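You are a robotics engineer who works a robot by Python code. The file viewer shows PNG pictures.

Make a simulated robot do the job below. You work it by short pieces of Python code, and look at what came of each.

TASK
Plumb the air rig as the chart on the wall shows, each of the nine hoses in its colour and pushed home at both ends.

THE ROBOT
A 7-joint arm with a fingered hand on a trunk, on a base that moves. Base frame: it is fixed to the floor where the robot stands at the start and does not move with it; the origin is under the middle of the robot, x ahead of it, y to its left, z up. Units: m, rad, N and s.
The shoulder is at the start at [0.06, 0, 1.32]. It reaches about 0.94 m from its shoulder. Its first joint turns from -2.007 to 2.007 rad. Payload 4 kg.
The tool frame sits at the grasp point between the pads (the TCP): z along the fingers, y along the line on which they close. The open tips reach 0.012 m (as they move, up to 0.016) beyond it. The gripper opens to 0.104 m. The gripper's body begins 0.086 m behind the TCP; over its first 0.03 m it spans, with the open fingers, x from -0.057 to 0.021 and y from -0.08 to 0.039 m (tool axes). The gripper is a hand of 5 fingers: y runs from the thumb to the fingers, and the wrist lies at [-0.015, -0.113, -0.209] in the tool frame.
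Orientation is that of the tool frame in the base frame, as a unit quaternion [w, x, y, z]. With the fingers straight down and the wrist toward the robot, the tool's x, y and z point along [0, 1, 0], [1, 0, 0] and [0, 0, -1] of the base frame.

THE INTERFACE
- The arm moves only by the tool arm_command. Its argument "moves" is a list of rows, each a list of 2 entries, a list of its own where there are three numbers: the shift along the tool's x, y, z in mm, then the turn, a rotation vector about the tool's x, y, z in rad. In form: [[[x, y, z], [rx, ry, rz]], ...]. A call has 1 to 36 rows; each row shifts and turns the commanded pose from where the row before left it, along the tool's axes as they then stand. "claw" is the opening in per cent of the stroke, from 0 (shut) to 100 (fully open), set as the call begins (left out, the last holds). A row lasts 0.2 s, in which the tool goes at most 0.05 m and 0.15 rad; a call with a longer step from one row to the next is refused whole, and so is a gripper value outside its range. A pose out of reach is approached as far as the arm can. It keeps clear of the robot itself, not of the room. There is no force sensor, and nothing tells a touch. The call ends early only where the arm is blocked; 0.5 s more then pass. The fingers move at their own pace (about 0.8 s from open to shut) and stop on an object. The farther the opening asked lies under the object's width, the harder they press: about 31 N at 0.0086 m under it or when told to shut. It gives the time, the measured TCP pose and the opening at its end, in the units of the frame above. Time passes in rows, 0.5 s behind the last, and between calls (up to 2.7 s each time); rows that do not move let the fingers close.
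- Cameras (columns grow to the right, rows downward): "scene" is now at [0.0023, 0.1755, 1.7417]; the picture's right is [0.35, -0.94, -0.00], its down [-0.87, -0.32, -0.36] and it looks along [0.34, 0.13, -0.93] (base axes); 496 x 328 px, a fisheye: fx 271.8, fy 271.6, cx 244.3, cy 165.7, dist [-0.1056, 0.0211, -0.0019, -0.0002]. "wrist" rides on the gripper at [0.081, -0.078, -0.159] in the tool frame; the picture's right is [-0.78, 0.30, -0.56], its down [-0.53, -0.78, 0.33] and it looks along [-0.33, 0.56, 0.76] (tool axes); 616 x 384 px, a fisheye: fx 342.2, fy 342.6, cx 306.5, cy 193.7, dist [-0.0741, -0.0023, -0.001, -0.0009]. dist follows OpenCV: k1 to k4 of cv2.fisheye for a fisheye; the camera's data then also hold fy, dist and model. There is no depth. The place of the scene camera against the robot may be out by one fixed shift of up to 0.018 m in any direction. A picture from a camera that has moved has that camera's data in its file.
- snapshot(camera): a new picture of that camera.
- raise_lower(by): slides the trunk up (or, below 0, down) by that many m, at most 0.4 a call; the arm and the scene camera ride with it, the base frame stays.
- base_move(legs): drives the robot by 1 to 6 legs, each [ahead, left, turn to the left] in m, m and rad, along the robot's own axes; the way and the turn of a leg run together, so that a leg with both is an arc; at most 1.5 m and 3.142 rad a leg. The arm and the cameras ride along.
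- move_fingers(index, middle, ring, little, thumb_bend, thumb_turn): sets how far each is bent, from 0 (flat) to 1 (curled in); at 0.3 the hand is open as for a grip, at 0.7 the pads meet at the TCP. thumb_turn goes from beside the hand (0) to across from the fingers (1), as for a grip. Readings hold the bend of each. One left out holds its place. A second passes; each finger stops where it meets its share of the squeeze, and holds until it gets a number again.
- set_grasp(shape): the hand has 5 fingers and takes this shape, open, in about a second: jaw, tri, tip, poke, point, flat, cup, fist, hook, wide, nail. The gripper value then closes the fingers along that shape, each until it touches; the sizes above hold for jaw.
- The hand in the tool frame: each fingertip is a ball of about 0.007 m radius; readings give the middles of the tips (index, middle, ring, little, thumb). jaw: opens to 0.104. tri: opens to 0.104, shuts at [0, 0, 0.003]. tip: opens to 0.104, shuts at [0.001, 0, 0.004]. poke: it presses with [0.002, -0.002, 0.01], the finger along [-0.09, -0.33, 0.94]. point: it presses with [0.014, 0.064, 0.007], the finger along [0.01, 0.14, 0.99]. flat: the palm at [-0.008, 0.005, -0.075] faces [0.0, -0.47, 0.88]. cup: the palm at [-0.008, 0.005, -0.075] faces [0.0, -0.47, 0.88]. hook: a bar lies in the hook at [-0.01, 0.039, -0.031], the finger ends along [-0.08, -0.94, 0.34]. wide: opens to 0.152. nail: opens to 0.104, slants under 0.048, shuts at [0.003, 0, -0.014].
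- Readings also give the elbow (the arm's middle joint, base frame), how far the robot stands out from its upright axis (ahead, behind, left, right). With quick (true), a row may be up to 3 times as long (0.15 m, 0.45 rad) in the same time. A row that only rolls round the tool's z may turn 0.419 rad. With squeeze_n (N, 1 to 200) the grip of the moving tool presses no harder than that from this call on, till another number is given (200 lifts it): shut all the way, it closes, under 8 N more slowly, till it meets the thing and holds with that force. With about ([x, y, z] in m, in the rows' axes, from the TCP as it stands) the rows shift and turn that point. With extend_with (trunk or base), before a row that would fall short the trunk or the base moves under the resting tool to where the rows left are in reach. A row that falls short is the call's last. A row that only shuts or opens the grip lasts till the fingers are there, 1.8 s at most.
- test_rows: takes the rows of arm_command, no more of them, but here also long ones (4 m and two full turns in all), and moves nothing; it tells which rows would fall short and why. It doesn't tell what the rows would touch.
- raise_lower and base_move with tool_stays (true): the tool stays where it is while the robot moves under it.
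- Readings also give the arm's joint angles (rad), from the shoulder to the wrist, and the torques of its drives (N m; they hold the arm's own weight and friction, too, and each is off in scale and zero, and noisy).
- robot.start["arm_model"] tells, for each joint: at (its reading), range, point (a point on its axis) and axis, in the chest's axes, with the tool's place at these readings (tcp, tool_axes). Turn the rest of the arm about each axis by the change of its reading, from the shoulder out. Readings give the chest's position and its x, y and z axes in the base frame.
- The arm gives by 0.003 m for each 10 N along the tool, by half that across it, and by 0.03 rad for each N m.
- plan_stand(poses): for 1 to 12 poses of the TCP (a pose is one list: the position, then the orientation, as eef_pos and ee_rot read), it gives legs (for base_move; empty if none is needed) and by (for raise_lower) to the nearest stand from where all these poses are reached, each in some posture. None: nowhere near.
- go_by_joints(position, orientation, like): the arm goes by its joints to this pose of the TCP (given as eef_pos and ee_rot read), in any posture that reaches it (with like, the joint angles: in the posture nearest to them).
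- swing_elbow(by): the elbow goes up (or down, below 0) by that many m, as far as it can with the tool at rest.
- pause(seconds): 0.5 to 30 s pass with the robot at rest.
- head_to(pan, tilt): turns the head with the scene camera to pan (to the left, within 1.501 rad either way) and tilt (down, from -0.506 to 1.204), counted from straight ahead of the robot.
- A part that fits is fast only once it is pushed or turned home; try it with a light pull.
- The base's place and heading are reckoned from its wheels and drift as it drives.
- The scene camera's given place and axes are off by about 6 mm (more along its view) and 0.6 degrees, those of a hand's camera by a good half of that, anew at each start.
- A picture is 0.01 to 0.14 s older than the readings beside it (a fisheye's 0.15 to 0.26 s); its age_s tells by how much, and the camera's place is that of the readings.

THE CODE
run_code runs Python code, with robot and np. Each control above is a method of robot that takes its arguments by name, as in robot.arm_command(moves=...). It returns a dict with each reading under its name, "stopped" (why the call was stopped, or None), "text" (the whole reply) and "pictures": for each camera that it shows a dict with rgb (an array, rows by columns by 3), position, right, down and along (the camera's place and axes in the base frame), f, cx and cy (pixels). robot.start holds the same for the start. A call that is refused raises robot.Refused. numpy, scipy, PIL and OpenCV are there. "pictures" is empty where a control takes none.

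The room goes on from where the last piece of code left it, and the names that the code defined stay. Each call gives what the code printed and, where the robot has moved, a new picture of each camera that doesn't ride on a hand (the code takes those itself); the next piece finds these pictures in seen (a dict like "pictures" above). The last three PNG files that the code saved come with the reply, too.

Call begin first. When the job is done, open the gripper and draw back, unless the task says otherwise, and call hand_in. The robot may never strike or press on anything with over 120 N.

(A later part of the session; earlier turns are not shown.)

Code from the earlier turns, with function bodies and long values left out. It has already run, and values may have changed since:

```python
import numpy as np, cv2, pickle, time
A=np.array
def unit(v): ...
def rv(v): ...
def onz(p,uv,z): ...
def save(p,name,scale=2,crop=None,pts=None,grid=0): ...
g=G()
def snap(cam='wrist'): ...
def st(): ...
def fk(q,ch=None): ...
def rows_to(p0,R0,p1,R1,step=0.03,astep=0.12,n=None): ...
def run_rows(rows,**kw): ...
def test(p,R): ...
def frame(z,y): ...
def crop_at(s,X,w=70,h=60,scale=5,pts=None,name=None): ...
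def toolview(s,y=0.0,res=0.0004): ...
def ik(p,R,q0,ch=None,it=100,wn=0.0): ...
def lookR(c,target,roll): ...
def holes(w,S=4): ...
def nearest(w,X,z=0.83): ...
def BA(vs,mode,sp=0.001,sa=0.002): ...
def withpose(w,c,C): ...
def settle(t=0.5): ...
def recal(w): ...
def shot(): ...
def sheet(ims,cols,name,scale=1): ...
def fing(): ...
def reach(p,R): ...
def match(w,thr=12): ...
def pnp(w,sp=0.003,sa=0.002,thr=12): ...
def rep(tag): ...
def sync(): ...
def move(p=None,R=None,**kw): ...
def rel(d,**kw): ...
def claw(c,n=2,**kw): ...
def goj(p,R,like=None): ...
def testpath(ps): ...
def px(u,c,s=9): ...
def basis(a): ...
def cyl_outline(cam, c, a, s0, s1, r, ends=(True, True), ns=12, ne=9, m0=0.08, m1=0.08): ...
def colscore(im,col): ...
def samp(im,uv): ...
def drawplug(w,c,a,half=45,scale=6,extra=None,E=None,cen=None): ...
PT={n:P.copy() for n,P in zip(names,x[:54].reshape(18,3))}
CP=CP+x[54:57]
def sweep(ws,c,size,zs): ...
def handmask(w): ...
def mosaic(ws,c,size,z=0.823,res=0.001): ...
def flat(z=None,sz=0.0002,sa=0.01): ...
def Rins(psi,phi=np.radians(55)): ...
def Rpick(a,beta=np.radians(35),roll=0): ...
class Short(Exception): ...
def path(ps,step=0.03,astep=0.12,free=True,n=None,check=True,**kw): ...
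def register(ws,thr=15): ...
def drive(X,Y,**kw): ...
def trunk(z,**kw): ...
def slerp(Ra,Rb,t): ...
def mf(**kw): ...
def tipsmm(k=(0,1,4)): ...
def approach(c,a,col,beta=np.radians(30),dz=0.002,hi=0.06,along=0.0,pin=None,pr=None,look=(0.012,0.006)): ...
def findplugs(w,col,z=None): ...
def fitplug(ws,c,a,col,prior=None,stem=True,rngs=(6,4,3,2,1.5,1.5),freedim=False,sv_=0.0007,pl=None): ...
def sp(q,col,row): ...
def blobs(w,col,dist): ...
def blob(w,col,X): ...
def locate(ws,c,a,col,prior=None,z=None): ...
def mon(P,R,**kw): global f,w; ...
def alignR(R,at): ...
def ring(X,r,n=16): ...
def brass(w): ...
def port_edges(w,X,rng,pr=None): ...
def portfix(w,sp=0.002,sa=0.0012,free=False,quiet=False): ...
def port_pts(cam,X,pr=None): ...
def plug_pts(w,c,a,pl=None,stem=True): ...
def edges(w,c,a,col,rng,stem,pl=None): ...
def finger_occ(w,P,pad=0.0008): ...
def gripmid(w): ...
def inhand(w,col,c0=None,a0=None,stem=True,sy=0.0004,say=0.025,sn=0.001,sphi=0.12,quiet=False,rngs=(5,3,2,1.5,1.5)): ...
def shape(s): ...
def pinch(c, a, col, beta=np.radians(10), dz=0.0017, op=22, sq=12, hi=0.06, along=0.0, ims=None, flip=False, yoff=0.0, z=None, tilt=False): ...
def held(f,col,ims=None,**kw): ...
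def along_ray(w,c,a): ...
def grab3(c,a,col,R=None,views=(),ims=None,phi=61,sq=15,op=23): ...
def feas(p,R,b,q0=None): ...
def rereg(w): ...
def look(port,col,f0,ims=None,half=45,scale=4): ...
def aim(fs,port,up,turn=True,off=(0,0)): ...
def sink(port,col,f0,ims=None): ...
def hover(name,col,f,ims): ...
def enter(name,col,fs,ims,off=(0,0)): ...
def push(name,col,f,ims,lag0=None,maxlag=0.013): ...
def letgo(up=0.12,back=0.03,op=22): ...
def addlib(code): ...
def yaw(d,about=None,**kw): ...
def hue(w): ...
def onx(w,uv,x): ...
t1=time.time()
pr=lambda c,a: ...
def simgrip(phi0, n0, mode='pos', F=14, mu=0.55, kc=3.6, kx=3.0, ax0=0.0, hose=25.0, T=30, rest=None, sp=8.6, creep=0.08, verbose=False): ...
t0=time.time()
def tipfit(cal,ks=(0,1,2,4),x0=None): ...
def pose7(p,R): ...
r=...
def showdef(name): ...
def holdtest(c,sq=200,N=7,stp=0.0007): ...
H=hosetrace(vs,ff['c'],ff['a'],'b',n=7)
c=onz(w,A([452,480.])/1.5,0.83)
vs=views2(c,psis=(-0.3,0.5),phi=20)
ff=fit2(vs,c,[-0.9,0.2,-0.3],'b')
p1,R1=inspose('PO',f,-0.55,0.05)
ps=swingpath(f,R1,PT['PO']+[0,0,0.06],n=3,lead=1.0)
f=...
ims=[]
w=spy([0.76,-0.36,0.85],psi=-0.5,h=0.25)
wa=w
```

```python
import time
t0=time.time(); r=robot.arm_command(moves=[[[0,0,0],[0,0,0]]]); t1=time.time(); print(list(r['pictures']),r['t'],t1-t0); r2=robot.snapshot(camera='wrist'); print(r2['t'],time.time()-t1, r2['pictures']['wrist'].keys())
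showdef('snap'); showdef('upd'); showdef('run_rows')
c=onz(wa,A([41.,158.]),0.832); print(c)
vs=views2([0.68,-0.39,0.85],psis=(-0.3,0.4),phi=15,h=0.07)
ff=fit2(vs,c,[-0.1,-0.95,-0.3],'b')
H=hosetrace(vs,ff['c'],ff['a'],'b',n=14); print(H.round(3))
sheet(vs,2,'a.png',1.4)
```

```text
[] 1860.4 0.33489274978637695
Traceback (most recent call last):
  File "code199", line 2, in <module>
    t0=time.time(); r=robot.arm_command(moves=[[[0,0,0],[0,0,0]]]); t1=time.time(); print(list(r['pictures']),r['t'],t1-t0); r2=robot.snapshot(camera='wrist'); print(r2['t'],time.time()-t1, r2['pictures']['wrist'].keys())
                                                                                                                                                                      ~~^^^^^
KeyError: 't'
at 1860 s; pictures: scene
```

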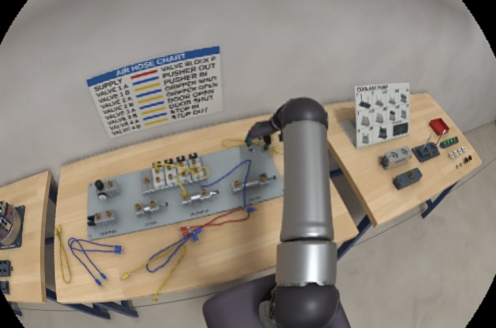

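```python
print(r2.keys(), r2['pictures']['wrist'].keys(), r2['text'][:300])
showdef('snap'); showdef('upd'); showdef('run_rows')
t0=g.last['t']; claw(22,1); t1=g.last['t']; snap(); claw(22,1); t2=g.last['t']; settle(); t3=g.last['t']; time.sleep(1); claw(22,1); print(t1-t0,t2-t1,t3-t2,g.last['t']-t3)
c=onz(wa,A([41.,158.]),0.832); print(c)
vs=views2([0.68,-0.39,0.85],psis=(-0.3,0.4),phi=15,h=0.07)
ff=fit2(vs,c,[-0.1,-0.95,-0.3],'b')
H=hosetrace(vs,ff['c'],ff['a'],'b',n=14); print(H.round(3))
sheet(vs,2,'a.png',1.4)
```

```text
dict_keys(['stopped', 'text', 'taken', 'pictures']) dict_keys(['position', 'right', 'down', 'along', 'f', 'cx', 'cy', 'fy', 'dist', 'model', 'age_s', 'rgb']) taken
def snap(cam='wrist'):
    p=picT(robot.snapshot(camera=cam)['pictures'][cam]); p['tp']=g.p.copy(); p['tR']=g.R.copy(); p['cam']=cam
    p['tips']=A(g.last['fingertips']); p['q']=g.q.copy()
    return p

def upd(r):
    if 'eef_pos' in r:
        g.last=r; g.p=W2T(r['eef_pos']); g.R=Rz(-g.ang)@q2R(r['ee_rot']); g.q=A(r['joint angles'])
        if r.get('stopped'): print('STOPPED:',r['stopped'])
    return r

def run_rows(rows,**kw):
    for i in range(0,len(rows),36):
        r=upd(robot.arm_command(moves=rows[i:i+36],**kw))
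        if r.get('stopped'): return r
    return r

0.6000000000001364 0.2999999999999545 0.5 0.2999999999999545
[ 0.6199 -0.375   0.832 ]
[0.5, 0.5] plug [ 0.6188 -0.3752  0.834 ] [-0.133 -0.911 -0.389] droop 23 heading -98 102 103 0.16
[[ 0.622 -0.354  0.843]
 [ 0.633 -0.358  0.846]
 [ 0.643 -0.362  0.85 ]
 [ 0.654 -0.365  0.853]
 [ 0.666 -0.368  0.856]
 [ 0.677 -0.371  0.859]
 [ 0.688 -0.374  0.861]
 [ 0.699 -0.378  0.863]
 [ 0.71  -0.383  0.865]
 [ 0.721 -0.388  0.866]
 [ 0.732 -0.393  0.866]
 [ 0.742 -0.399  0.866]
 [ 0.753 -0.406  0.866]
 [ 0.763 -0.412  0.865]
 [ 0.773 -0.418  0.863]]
at 1866 s; pictures: scene, b.png, a.png
```

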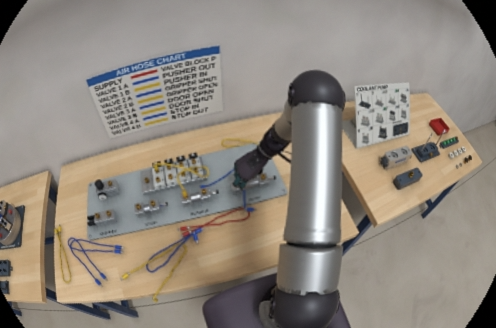

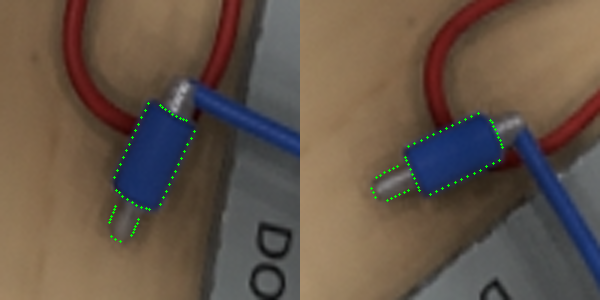

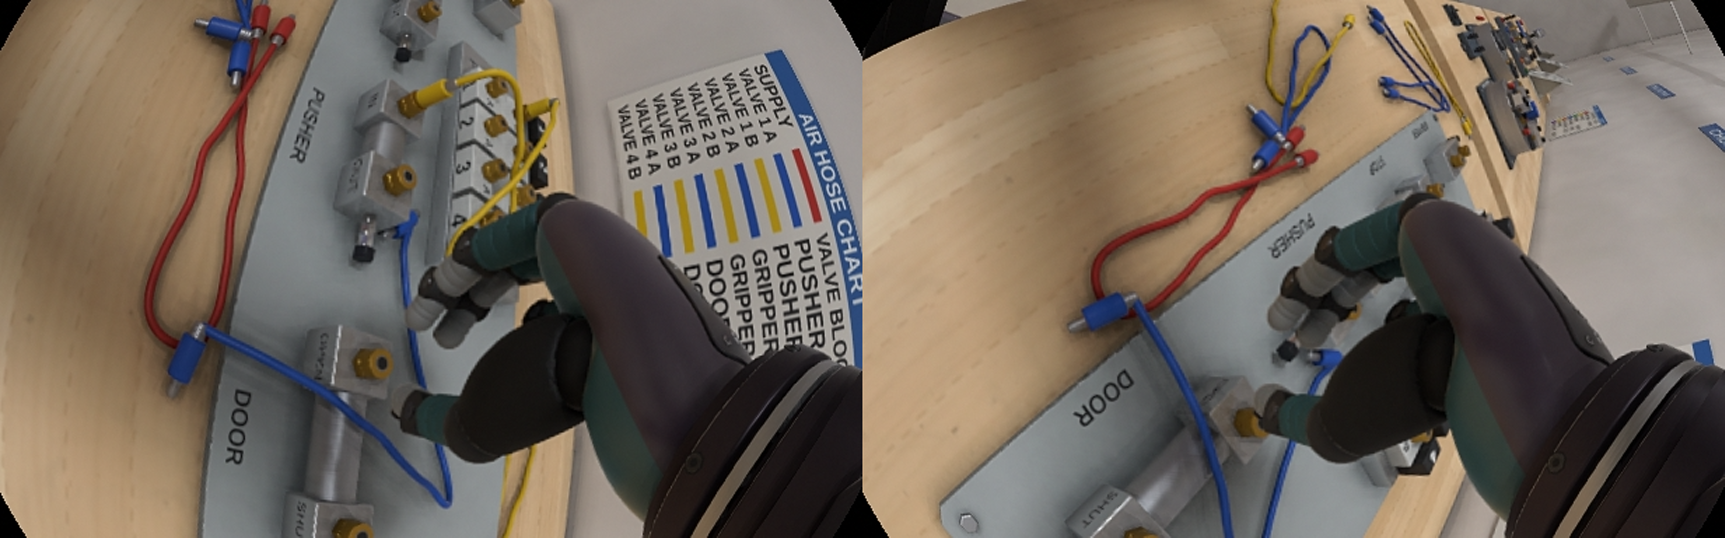

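```python
addlib('''
def shotq():
    upd(robot.arm_command(moves=[[[0,0,0],[0,0,0]]])); w=snap(); w['raw']=(w['position'].copy(),camR(w)); return recal(w)
''')
hp=H[13]; d=unit(H[12]-H[14])
R=Rpick(unit(d*[1,1,0]),0); goodpose(hp+[0,0,0.1],R)
hosepinch(hp,d,beta=0,op=18,dz=-0.001,to=3,sq=200)
ws=[shot()]
rel([0.022,-0.012,0.004],step=0.006,check=False); ws.append(shot())
rel([0.022,-0.008,0.0],step=0.006,check=False); ws.append(shot())
claw(22,3); ws.append(shot()); rel([0,0,0.05],check=False)
shape('tri'); claw(22,3)
sheet(ws,2,'a.png',1.3)
```

```text
posture [ 0.81  1.31  0.85  1.24 -0.25  0.71 -1.37]
pinch [[7.2, 4.9, 2.0], [2.9, -6.2, 2.0]]
at 1889 s; pictures: scene, a.png
```

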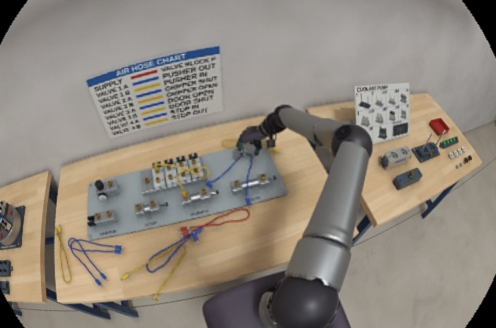

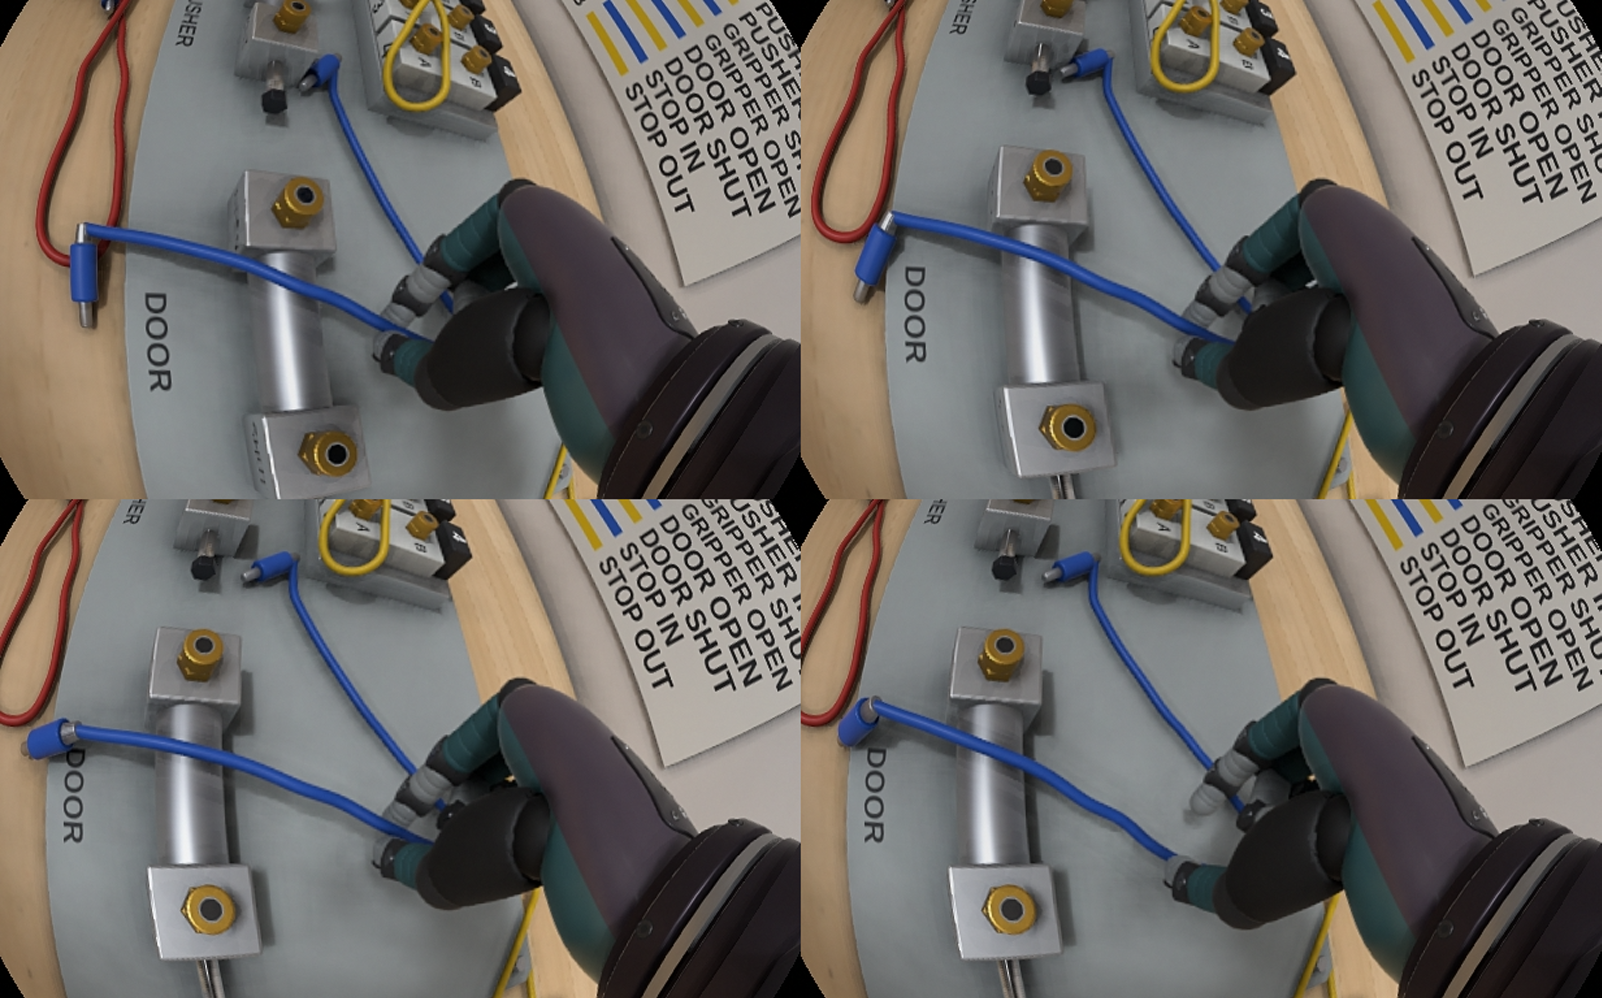

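```python
c=onz(ws[3],A([857-801,725-499.])/1.3,0.842); print(c)
vs=views2(c,psis=(0.4,-0.3),phi=15,h=0.05)
ff=fit2(vs,c,[-0.6,-0.4,-0.6],'b')
H=hosetrace(vs,ff['c'],ff['a'],'b',n=5); print(H.round(3))
sheet(vs,2,'a.png',1.4)
```

```text
[ 0.649  -0.3778  0.842 ]
[0.5, 0.5] plug [ 0.6473 -0.3778  0.848 ] [-0.557 -0.058 -0.829] droop 56 heading -174 103 104 0.13
[[ 0.66  -0.376  0.867]
 [ 0.671 -0.381  0.867]
 [ 0.683 -0.384  0.867]
 [ 0.694 -0.387  0.865]
 [ 0.706 -0.39   0.865]
 [ 0.717 -0.393  0.864]]
at 1894 s; pictures: scene, b.png, a.png
```

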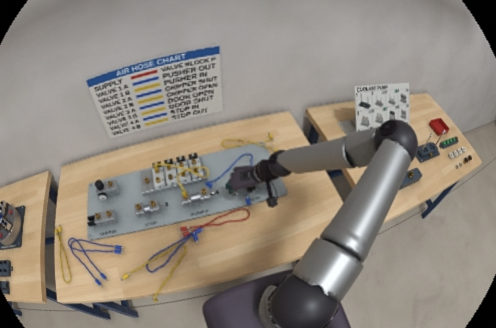

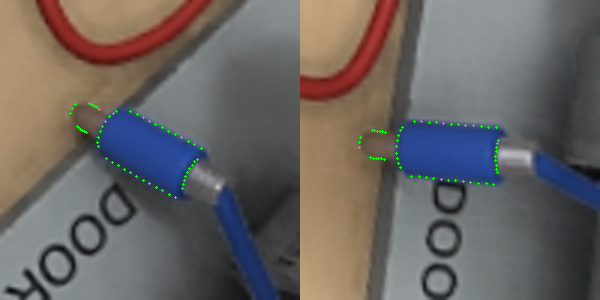

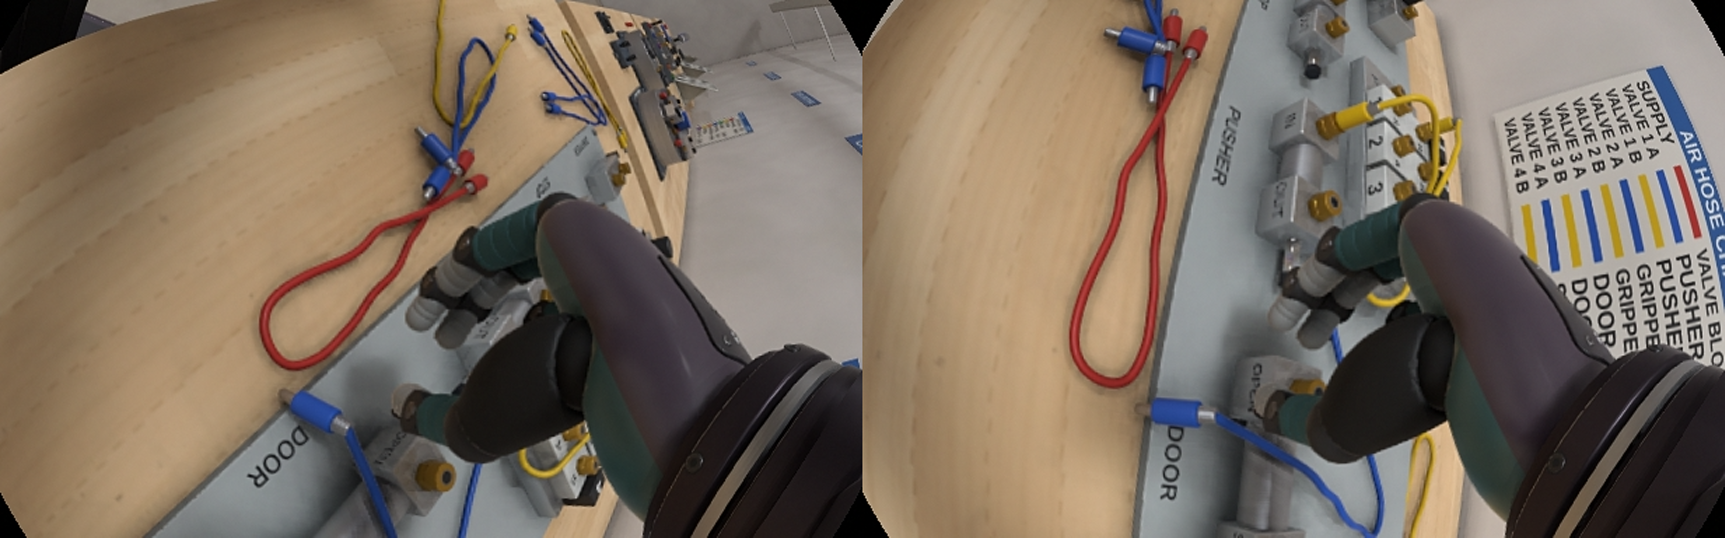

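```python
ims=[]; yh=np.cross([0,0,-1.],ff['a']); PH=24
R=Rgrab(ff['a'],yh,PH); print(R.round(2)); goodpose(ff['c']+[0,0,0.1],R)
PPEN=A([0.0004,0.001,0.0036])
f0=pregrab(ff['c'],ff['a'],'b',lambda a:Rgrab(a,yh,PH),PPEN,'tri',views=vs,ims=ims,op=20,along=0.0)
claw(3.5,4,squeeze_n=200); f=held(f0,'b',ims,sphi=0.3)
rel([0,0,0.025],step=0.012,check=False); f=held(f,'b',ims,sphi=0.3)
settle(3); f=held(f,'b',ims,sphi=0.3)
settle(3); f=held(f,'b',ims,sphi=0.3)
sheet(ims,5,'a.png'); save(f['w'],'b.png',1.5)
```

```text
[[-0.98 -0.1  -0.17]
 [-0.1   0.99 -0.02]
 [ 0.17 -0.   -0.98]]
posture [ 0.79  1.34  0.85  1.3  -0.33  1.15 -1.73]
plug [ 0.6481 -0.3781  0.8476] [-0.562 -0.065 -0.824] 187 188 0.15 [[0.7, 0.1, 0.3], [0.3, -0.9, 0.0]]
pre ax 0.2 y -0.4 n 0.1 [ 0.6 -0.4  0.3] 56
1904 c [-0.6  0.5  6. ] ay 0.039 phi 20.8 n 1.8 tip [ 8.4  1.5 29.6] d [12.2 12.2 11.5] fit 31 31 0.09 [[8.8, 8.1, 3.7], [-8.7, 10.3, 4.5], [0.6, -10.9, 2.2]]
1906 c [-0.6  0.3  5.4] ay 0.008 phi 18.0 n 1.7 tip [ 7.3  0.5 29.5] d [12.8 12.5 11.8] fit 36 36 0.13 [[9.5, 8.0, 3.2], [-8.7, 10.3, 4.5], [0.6, -11.4, 2.4]]
1909 c [-1.6  1.   6.7] ay 0.039 phi 15.9 n 3.1 tip [ 5.3  2.  31. ] d [11.9 12.5 11.8] fit 29 29 0.12 [[8.3, 6.7, 3.4], [-9.1, 11.6, 3.2], [1.3, -10.2, 2.3]]
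1913 c [-2.2  0.7  6.5] ay 0.030 phi 12.7 n 2.4 tip [ 3.4  1.5 31.1] d [12.8 12.6 11.6] fit 25 25 0.13 [[8.3, 7.7, 4.1], [-9.9, 11.0, 4.0], [-0.1, -10.7, 2.5]]
at 1913 s; pictures: scene, a.png, b.png
```

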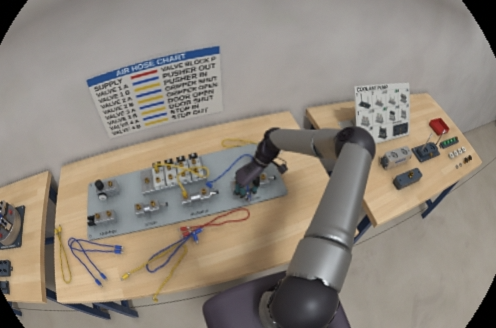

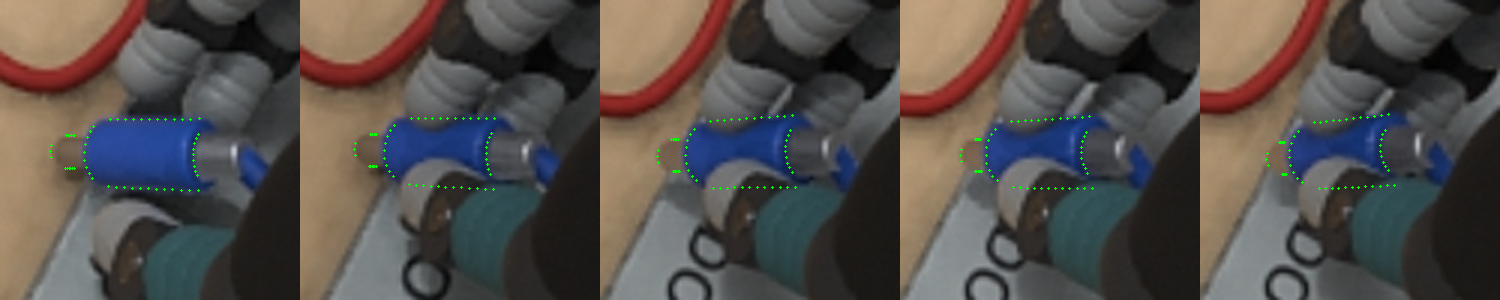

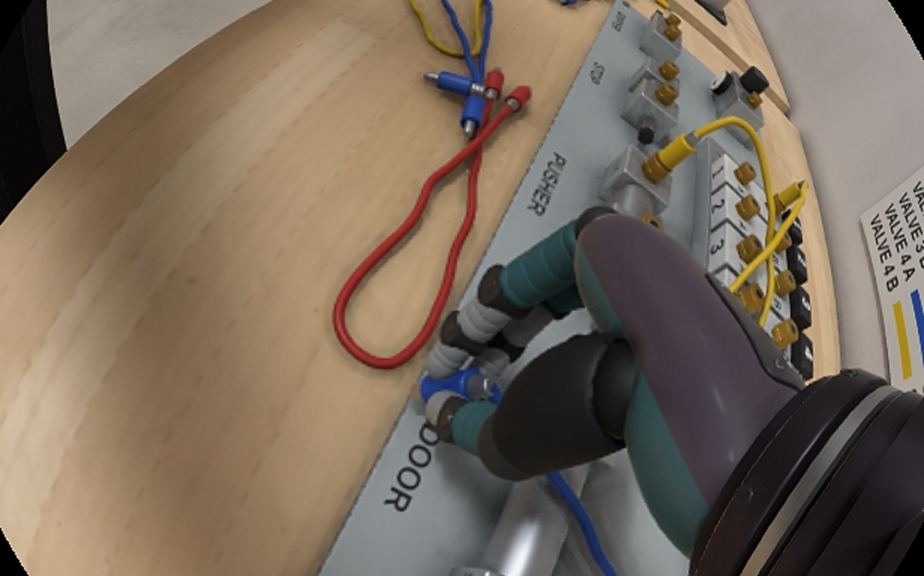

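```python
ims=[]
p1,R1=inspose('1A',f,-0.4,0.012)
ps=[(g.cp+[0,0,0.08],None),(A([0.72,-0.25,1.02]),R1),(p1+[0,0,0.085],R1),(p1,R1)]
print(testpath(ps))
path(ps,step=0.04,astep=0.14,check=False)
f=look(PT['1A'],'b',f,ims,rngs=(9,6,4,3,2,1.5)); print(tipsmm())
sheet(ims,5,'a.png'); save(f['w'],'b.png',1.5)
```

```text
(True, 'every row is in reach')
1917 d -3.6 l -0.6 up 10.1 tz 43.0 | tilt -4 -1 | n 3.4 phi 16 fit 32 50 | lag [ 1.3 -0.3 -0.7] -23.23
[[9.4, 5.8, 2.4], [-9.0, 11.8, 5.0], [0.4, -10.6, 2.9]]
at 1917 s; pictures: scene, a.png, b.png
```

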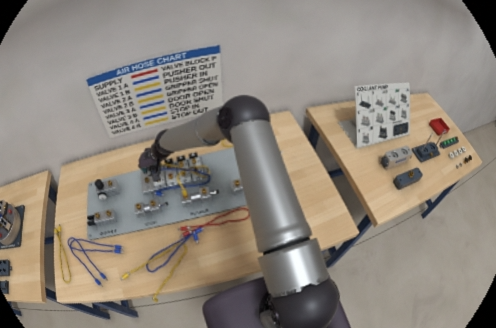

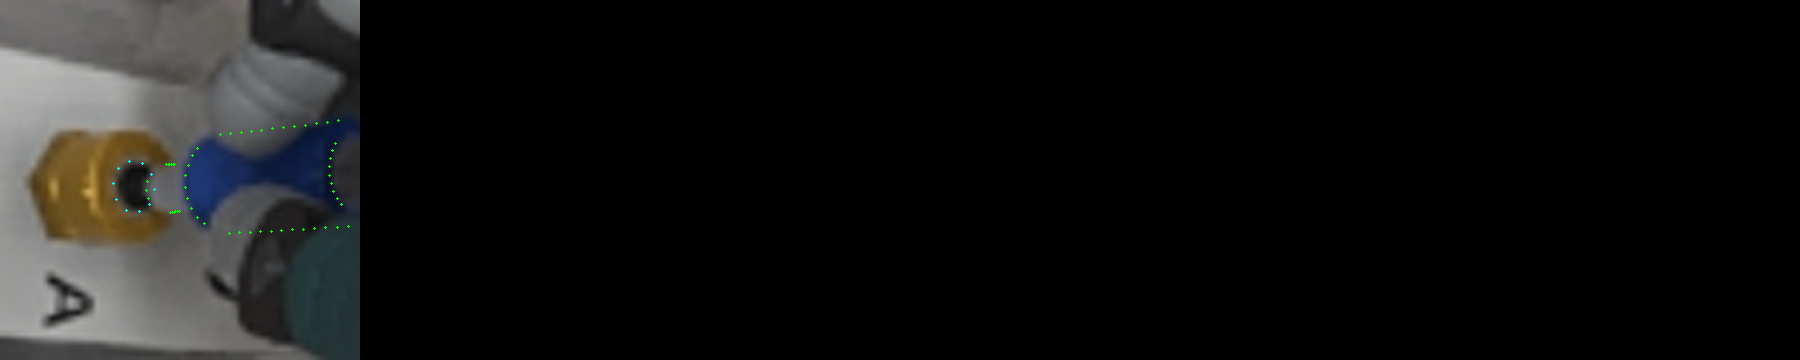

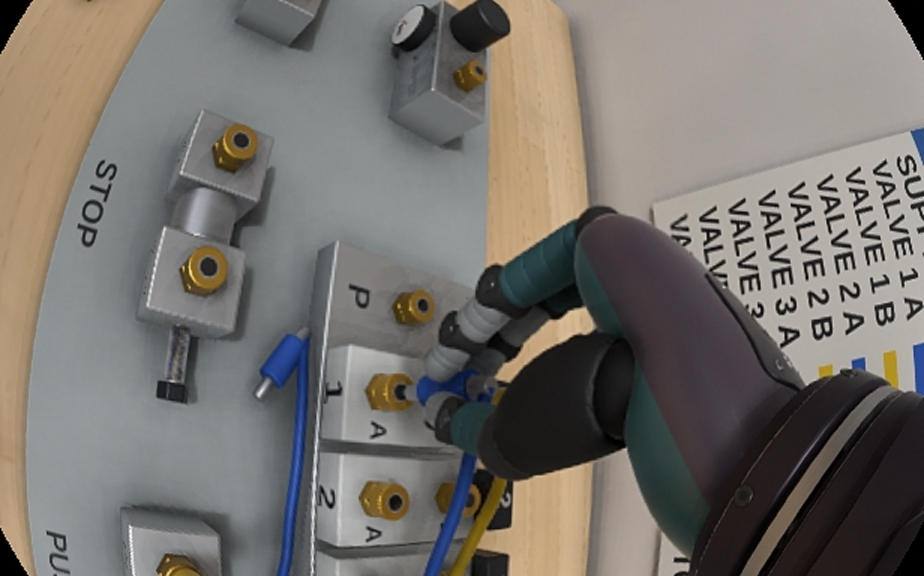

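```python
addlib('''
def enter3(name,col,f,ims,tries=3,b=0.0,bs=(0.002,-0.002,0.0035),zcam=0.848):
    port=PT[name]
    def lk(f,**kw):
        global shot
        s0=shot; shot=shotq
        try: return look(port,col,f,**kw)
        finally: shot=s0
    def pic(f): ims.append(drawplug(f['w'],f['c'],f['a'],40,4.5,extra=ring(port,0.004,10),cen=port+[0,0,0.012]))
    if 'e' not in f or g.last['t']>f['t']+0.01: f=lk(f,rngs=(9,6,4,3,2,1.5))
    for tr in range(tries):
        for k in range(4):
            w=f['w']; e=f['e']+f['ray']*b
            if np.linalg.norm(e[:2])<0.0012 and e[2]<0.0055 and abs(f['a'][2])>0.99: break
            Rt=w['tR']
            if abs(f['a'][2])<0.997:
                v=Rot.from_matrix(alignR(Rt,f['at'])@Rt.T).as_rotvec(); m=np.linalg.norm(v); Rn=rv(v*min(1,0.25/m))@Rt
                if (port+[0,0,-0.012]-Rn@f['tipt']+Rn@CP)[2]>zcam or Rn[2,2]<Rt[2,2]: Rt=Rn
            pt=port+[0,0,0.0035]-f['ray']*b-Rt@f['tipt']
            if np.linalg.norm(pt-w['tp'])>0.05: raise Short('aim out of bounds')
            p=g.cp+(pt-w['tp'])*[0.95,0.95,1]; Rc=Rt@w['tR'].T@g.cR
            path(([(p+[0,0,0.0015],Rc)] if e[2]<0.006 else [])+[(p,Rc)],free=False,step=0.012,astep=0.1,check=False); f=lk(f)
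        pic(f); f0=f; e=f['e']+f['ray']*b; p0=g.cp-e*[0.7,0.7,0]; z0=e[2]; miss=False; dp,dw=give([0,0,-1])
        for ex in (0.0045,0.007,0.0095):
            move(p0-[0,0,z0+ex]+dp*[1,1,0]*max(ex-0.004,0)/abs(dp[2]),None,free=False,check=False,step=0.003); f=lk(f)
            up=(f['e']+f['ray']*b)[2]; F=force(f0['tq']); sl=(f['ct']-f0['ct'])@f0['at']; print('   up %.1f slip %.1f F'%(up*1000,sl*1000),F.round(1))
            if up<-0.0048: break
            if ex+up>0.0045 and up>-0.0025: miss=True; break
        pic(f)
        if not miss and up<-0.003: print('IN',name,'b %.1f'%(b*1000)); f['b']=b; return f
        nb=(f['e'][2]+0.0008)/-f['ray'][2]; print('miss; touch says b %.1f, off'%(nb*1000),(f['e0']*1000).round(1))
        b=float(np.clip(nb,b-0.003,b+0.003)) if f['ray'][2]<-0.35 else bs[tr]
        move(p0+[0,0,0.001],None,free=False,check=False,step=0.005); f=lk(f)
    sheet(ims,5,'a.png'); raise Short('no entry')
''')
ims=[]
f=enter3('1A','b',f,ims)
sheet(ims,5,'a.png'); print(tipsmm())
```

```text
1919 d 2.1 l -2.0 up 4.3 tz 37.8 | tilt -1 -3 | n 3.0 phi 12 fit 32 30 | lag [-0.5 -0.5 -2. ] -23.12
1920 d 0.1 l 0.8 up 5.4 tz 38.8 | tilt -0 -2 | n 3.2 phi 12 fit 31 35 | lag [-0.  -1.  -3.9] -22.72
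1922 d -1.3 l 0.5 up -1.9 tz 30.3 | tilt -3 -5 | n 3.4 phi 13 fit 32 34 | lag [-0.1 -2.9 -5.3] -20.24
   up -1.9 slip -1.1 F [ 0.4  0.1 -4.3]
1923 d -1.5 l -0.8 up -5.8 tz 26.2 | tilt -0 -6 | n 3.7 phi 10 fit 25 48 | lag [ 0.  -2.5 -3.6] -20.37
   up -5.8 slip -1.3 F [-1.  -0.6 -3.3]
IN 1A b 0.0
[[8.6, 5.7, 4.0], [-8.9, 11.3, 4.8], [0.7, -13.0, 3.2]]
at 1923 s; pictures: scene, a.png
```

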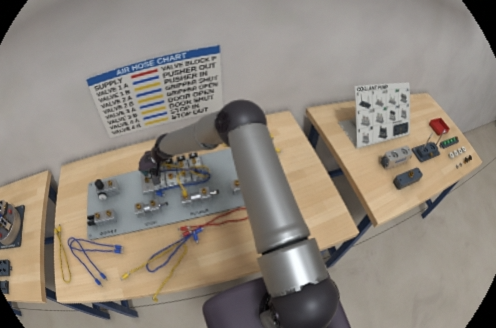

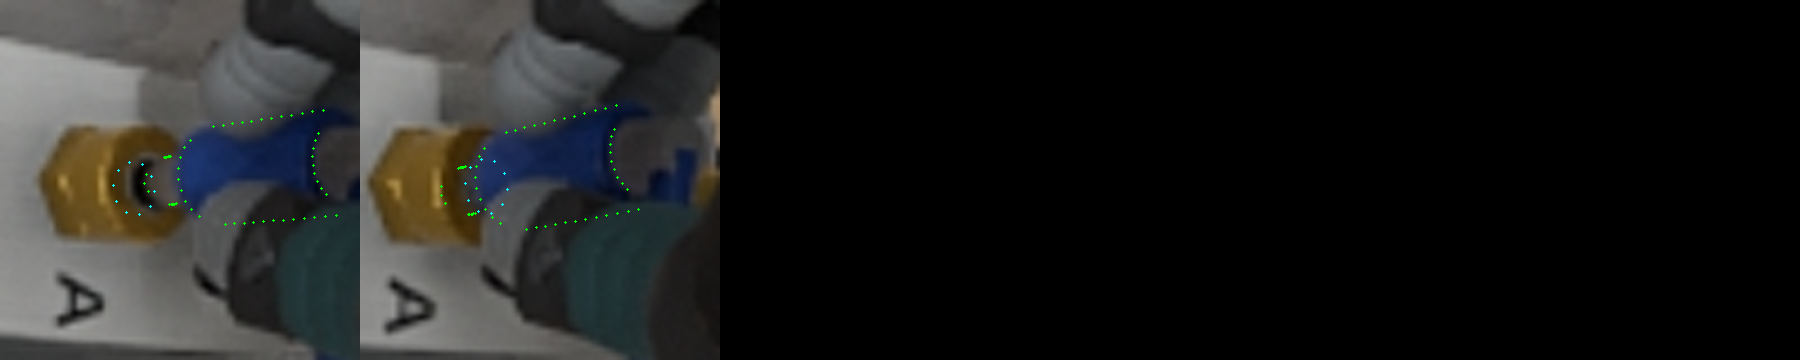

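```python
port=PT['1A']; ims=[]
tq0=f['tq'].copy(); p0=g.cp+(f['w']['tp']-g.cp)*[0,0,0.6]; Rc=g.cR.copy()
claw(0,2,squeeze_n=24); f=seat(port,'b',f,ims)
for F in (10,17,24):
    dp,dw=give([0,0,-F]); move(p0+dp,rv(dw)@Rc,free=False,check=False,step=0.003); f=seat(port,'b',f,ims); print('   F',force(tq0).round(1),tipsmm())
    if f['gap']<0.002: break
sheet(ims,5,'a.png')
```

```text
1924 gap 11.3 a [-0.01  0.16] fit 19 0.39 26 grip-c [-4.4 14.6  1.3] lag [ 0.2 -6.3 -3.9] tq -22.53 y [2.4 2.2]
1926 gap 9.7 a [-0.01  0.22] fit 17 0.41 29 grip-c [-6.8 13.5  3.1] lag [ 0.5 -6.  -6.8] tq -20.16 y [-0.9  3. ]
   F [ 0.6 -4.8 -0.5] [[6.1, -0.9, 1.7], [-9.9, 3.8, 3.2], [-2.2, 3.0, -1.0]]
1927 gap 9.3 a [0.07 0.23] fit 19 0.40 27 grip-c [-6.5 14.4 -0.1] lag [-0.4 -6.9 -7.1] tq -18.53 y [-0.2  3. ]
   F [-1.3 -7.9 -2. ] [[6.3, -0.2, 2.6], [-9.6, 4.6, 3.0], [-2.2, 3.0, -1.0]]
1929 gap 11.4 a [0.17 0.21] fit 16 0.44 21 grip-c [-5.7 16.1 -3.7] lag [-1.9 -7.7 -8.9] tq -16.69 y [-0.6  4.6]
   F [-4.7 -9.2 -3.2] [[6.9, -0.6, 1.6], [-10.2, 5.8, 3.6], [0.0, 4.6, -2.0]]
at 1929 s; pictures: scene, a.png
```

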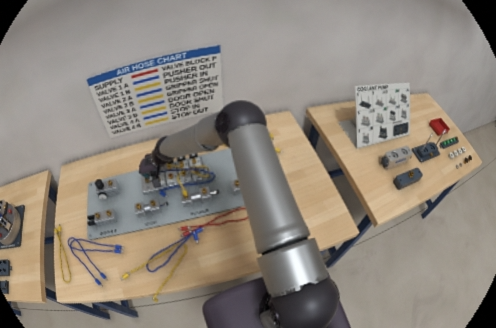

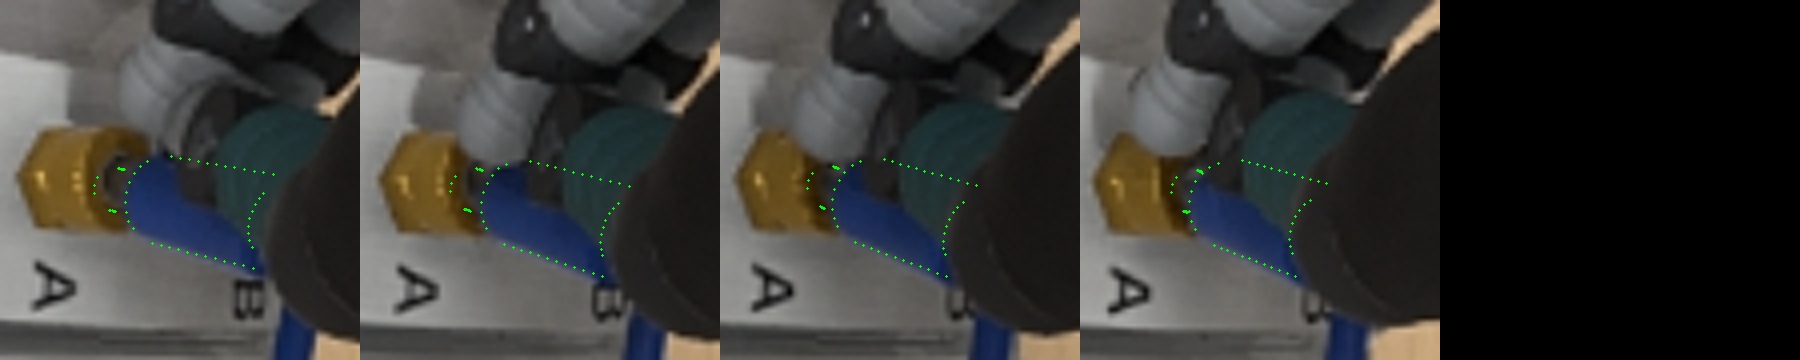

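```python
ws=[]
move(g.p+[-0.003,0.004,0.002],Rc,free=False,check=False,step=0.003); ws.append(shot())
rel([-0.008,0.012,0.004],free=False,check=False,step=0.004); ws.append(shot())
rel([-0.01,0.01,0.03],free=False,check=False,step=0.01); ws.append(shot()); claw(22,3); ws.append(shot())
sheet(ws,2,'a.png',1.4)
```

```text
at 1936 s; pictures: scene, a.png
```

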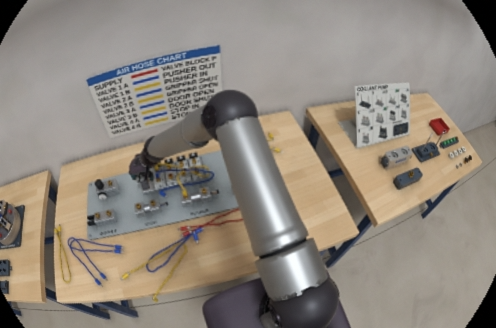

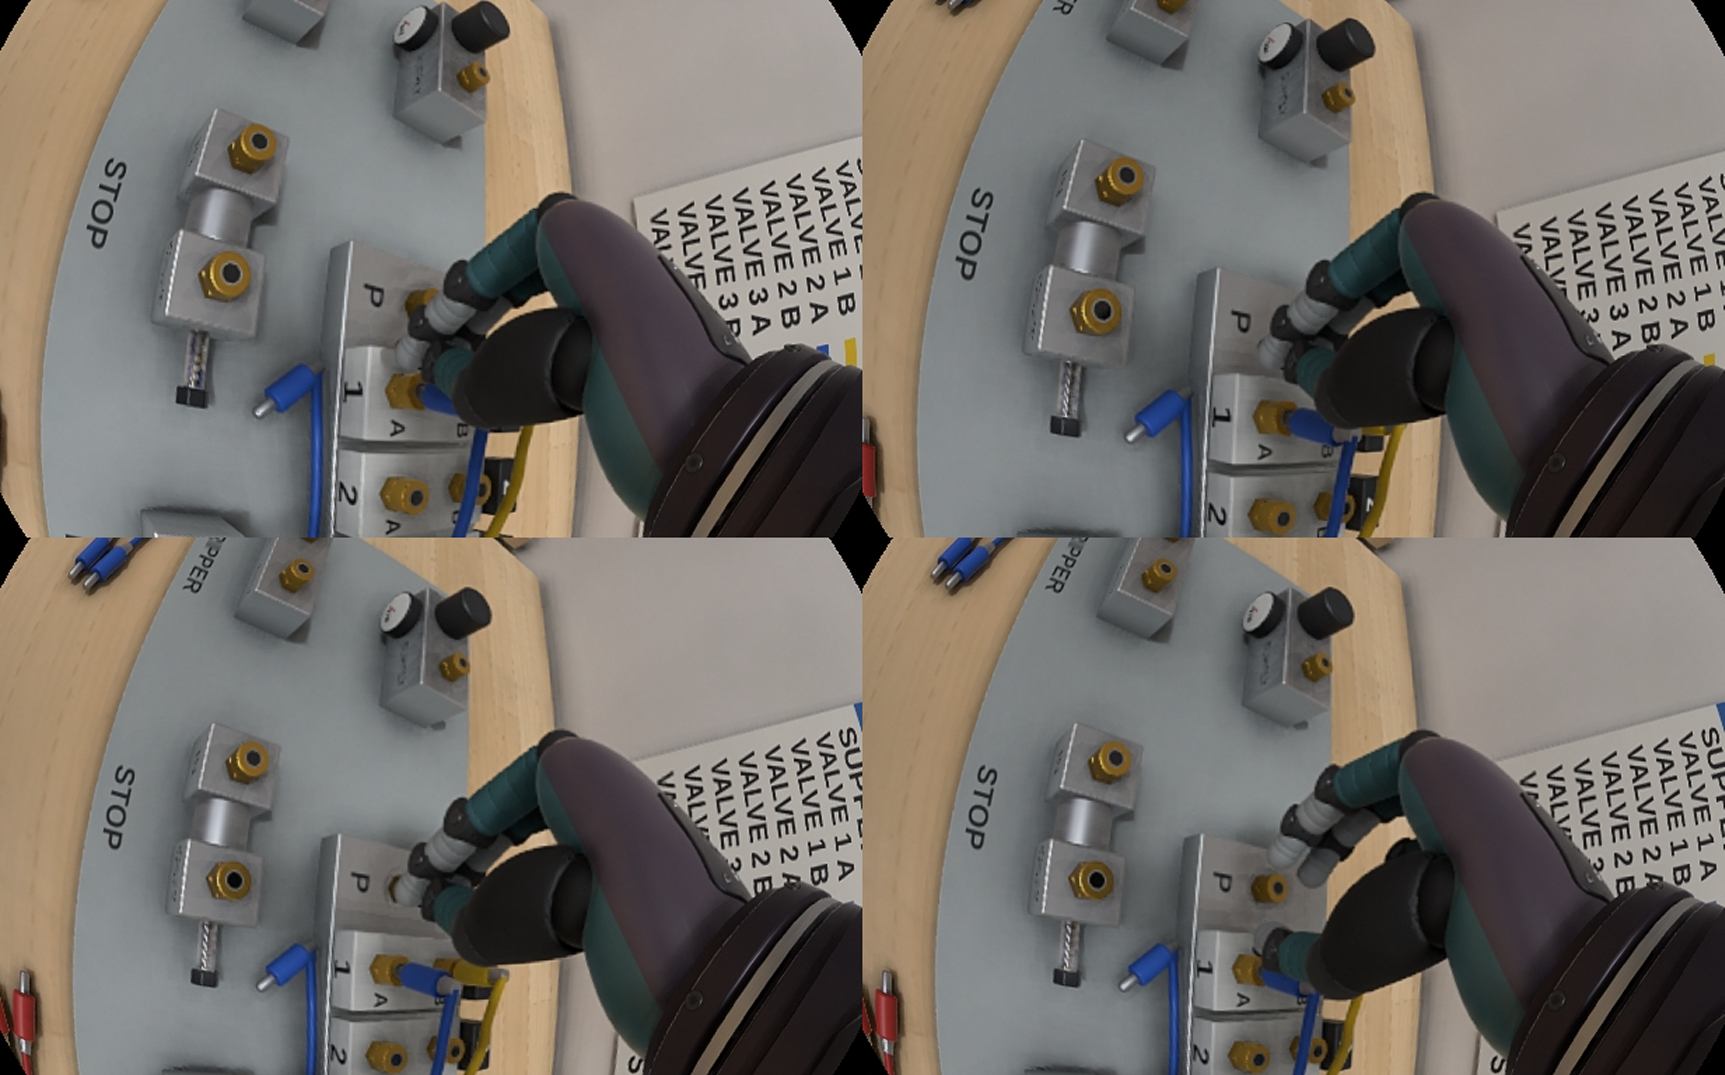

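```python
addlib('''
def push(name,col,psi,phi=60,ims=None,zmin=None,back=0.035,Fs=(12,18,25,32),f=None,hi=0.03,approach=True):
    port=PT[name]; R=Rins(psi,np.radians(phi)); ims=[] if ims is None else ims
    f=f or dict(c=port+[0,0,0.0195],a=A([0,0,-1.]))
    if approach:
        gp=port+[0,0,0.0205]; fly(gp-R@PG-R[:,2]*(back+0.01)+[0,0,hi],R,zmin); shape('tri'); claw(22,3); move(gp-R@PG-R[:,2]*back,R)
        f=seat(port,col,f,ims,rngs=(9,6,4,3,2,1.5))
        if f['n']<15 or f['gap']>0.013: sheet(ims,5,'a.png'); save(f['w'],'b.png',1.5); raise Short('plug not in port')
        f=goto_plug(port,col,R,PG,0.001,f=f,back=0.015)
    p0=g.cp.copy(); Rc=g.cR.copy(); claw(0,3,squeeze_n=24); settle(); tq0=A(g.last['joint torques']); f=seat(port,col,f,ims); ok=False
    def gripped():
        T=A(g.last['fingertips']); return min(T[0][1],T[1][1])-T[4][1]>0.0135
    for F in Fs:
        if not gripped(): print('grip lost',tipsmm()); break
        dp,dw=give([0,0,-F]); move(p0+dp-[0,0,0.001],rv(dw)@Rc,free=False,check=False,step=0.003); f=seat(port,col,f,ims); print('   F',force(tq0).round(1),tipsmm())
        if f['gap']<0.0022: ok=True; break
    if ok and gripped():
        dp,dw=give([0,0,6]); move(p0-[0,0,0.0055]+dp,rv(dw)@Rc,free=False,check=False,step=0.003); f=seat(port,col,f,ims); print('   pull F',force(tq0).round(1)); ok=f['gap']<0.0035
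        move(p0-[0,0,0.005],Rc,free=False,check=False,step=0.003)
    else: move(p0-[0,0,0.002],Rc,free=False,check=False,step=0.003)
    claw(24,3); move(g.cp-R[:,2]*0.03,None,step=0.01,check=False); f=seat(port,col,f,ims)
    if ok and f['gap']<0.0035: DONE.add(name)
    print(name,'HOME' if name in DONE else 'NOT home'); return f
''')
ims=[]
f=push('1A','b',-0.6,ims=ims,zmin=1.0)
sheet(ims,5,'a.png'); save(f['w'],'b.png',1.5)
```

```text
1941 gap 9.0 a [0.09 0.12] fit 31 0.15 101 grip-c [-24.5  21.4  18.2] lag [ 1.  -1.1 -1.8] tq -20.59 y [ 18.1 -20.9]
1944 gap 9.1 a [0.06 0.12] fit 35 0.17 76 grip-c [-0.7  3.2  1.9] lag [ 0.6 -0.3 -1.4] tq -21.06 y [ 18.1 -20.9]
1945 gap 9.1 a [0.07 0.12] fit 36 0.18 76 grip-c [1.4 2.3 1.3] lag [-0.  -0.1 -1.9] tq -20.83 y [ 18.1 -20.9]
centred to [-0.4 -0.1 -0.5]
1948 gap 9.5 a [0.04 0.06] fit 26 0.26 78 grip-c [-0.9  0.8  1.2] lag [ 0.7 -0.7 -2. ] tq -19.71 y [  9.1 -13.9]
1949 gap 7.2 a [0.03 0.07] fit 23 0.16 72 grip-c [-2.7  0.7  0.8] lag [-1.2 -3.7 -6.6] tq -14.33 y [  9.1 -13.9]
   F [-2.2 -1.6 -7.4] [[7.3, 9.1, 4.3], [-6.8, 8.7, 3.4], [-0.1, -13.9, 2.0]]
1950 gap 6.8 a [0.03 0.07] fit 25 0.24 62 grip-c [-2.8  0.4  0.1] lag [-2.4 -5.2 -8.9] tq -11.5 y [  9.7 -14.3]
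   F [ -5.   -3.8 -11.4] [[7.7, 9.7, 3.5], [-6.8, 8.7, 3.4], [0.6, -14.3, 2.9]]
1952 gap 6.5 a [0.04 0.04] fit 24 0.24 68 grip-c [-3.8  1.2 -0.9] lag [ -2.5  -7.6 -11.2] tq -8.6 y [  9.7 -12.8]
   F [ -6.7  -6.  -14.8] [[7.7, 9.7, 3.5], [-5.1, 9.4, 4.1], [-0.3, -12.8, 2.4]]
1953 gap 6.5 a [0.03 0.05] fit 24 0.26 74 grip-c [-4.7  0.8 -0.4] lag [ -3.4  -9.1 -14.3] tq -6.22 y [  9.7 -13.2]
   F [ -8.5  -8.  -17.7] [[7.7, 9.7, 3.5], [-5.1, 9.4, 4.1], [-2.1, -13.2, 1.9]]
1958 gap 7.7 a [0.05 0.04] fit 31 0.12 95 grip-c [-20.3  16.6  14.6] lag [ 0.   0.  -1.3] tq -20.04 y [ 19.5 -19.7]
1A NOT home
at 1958 s; pictures: scene, a.png, b.png
```

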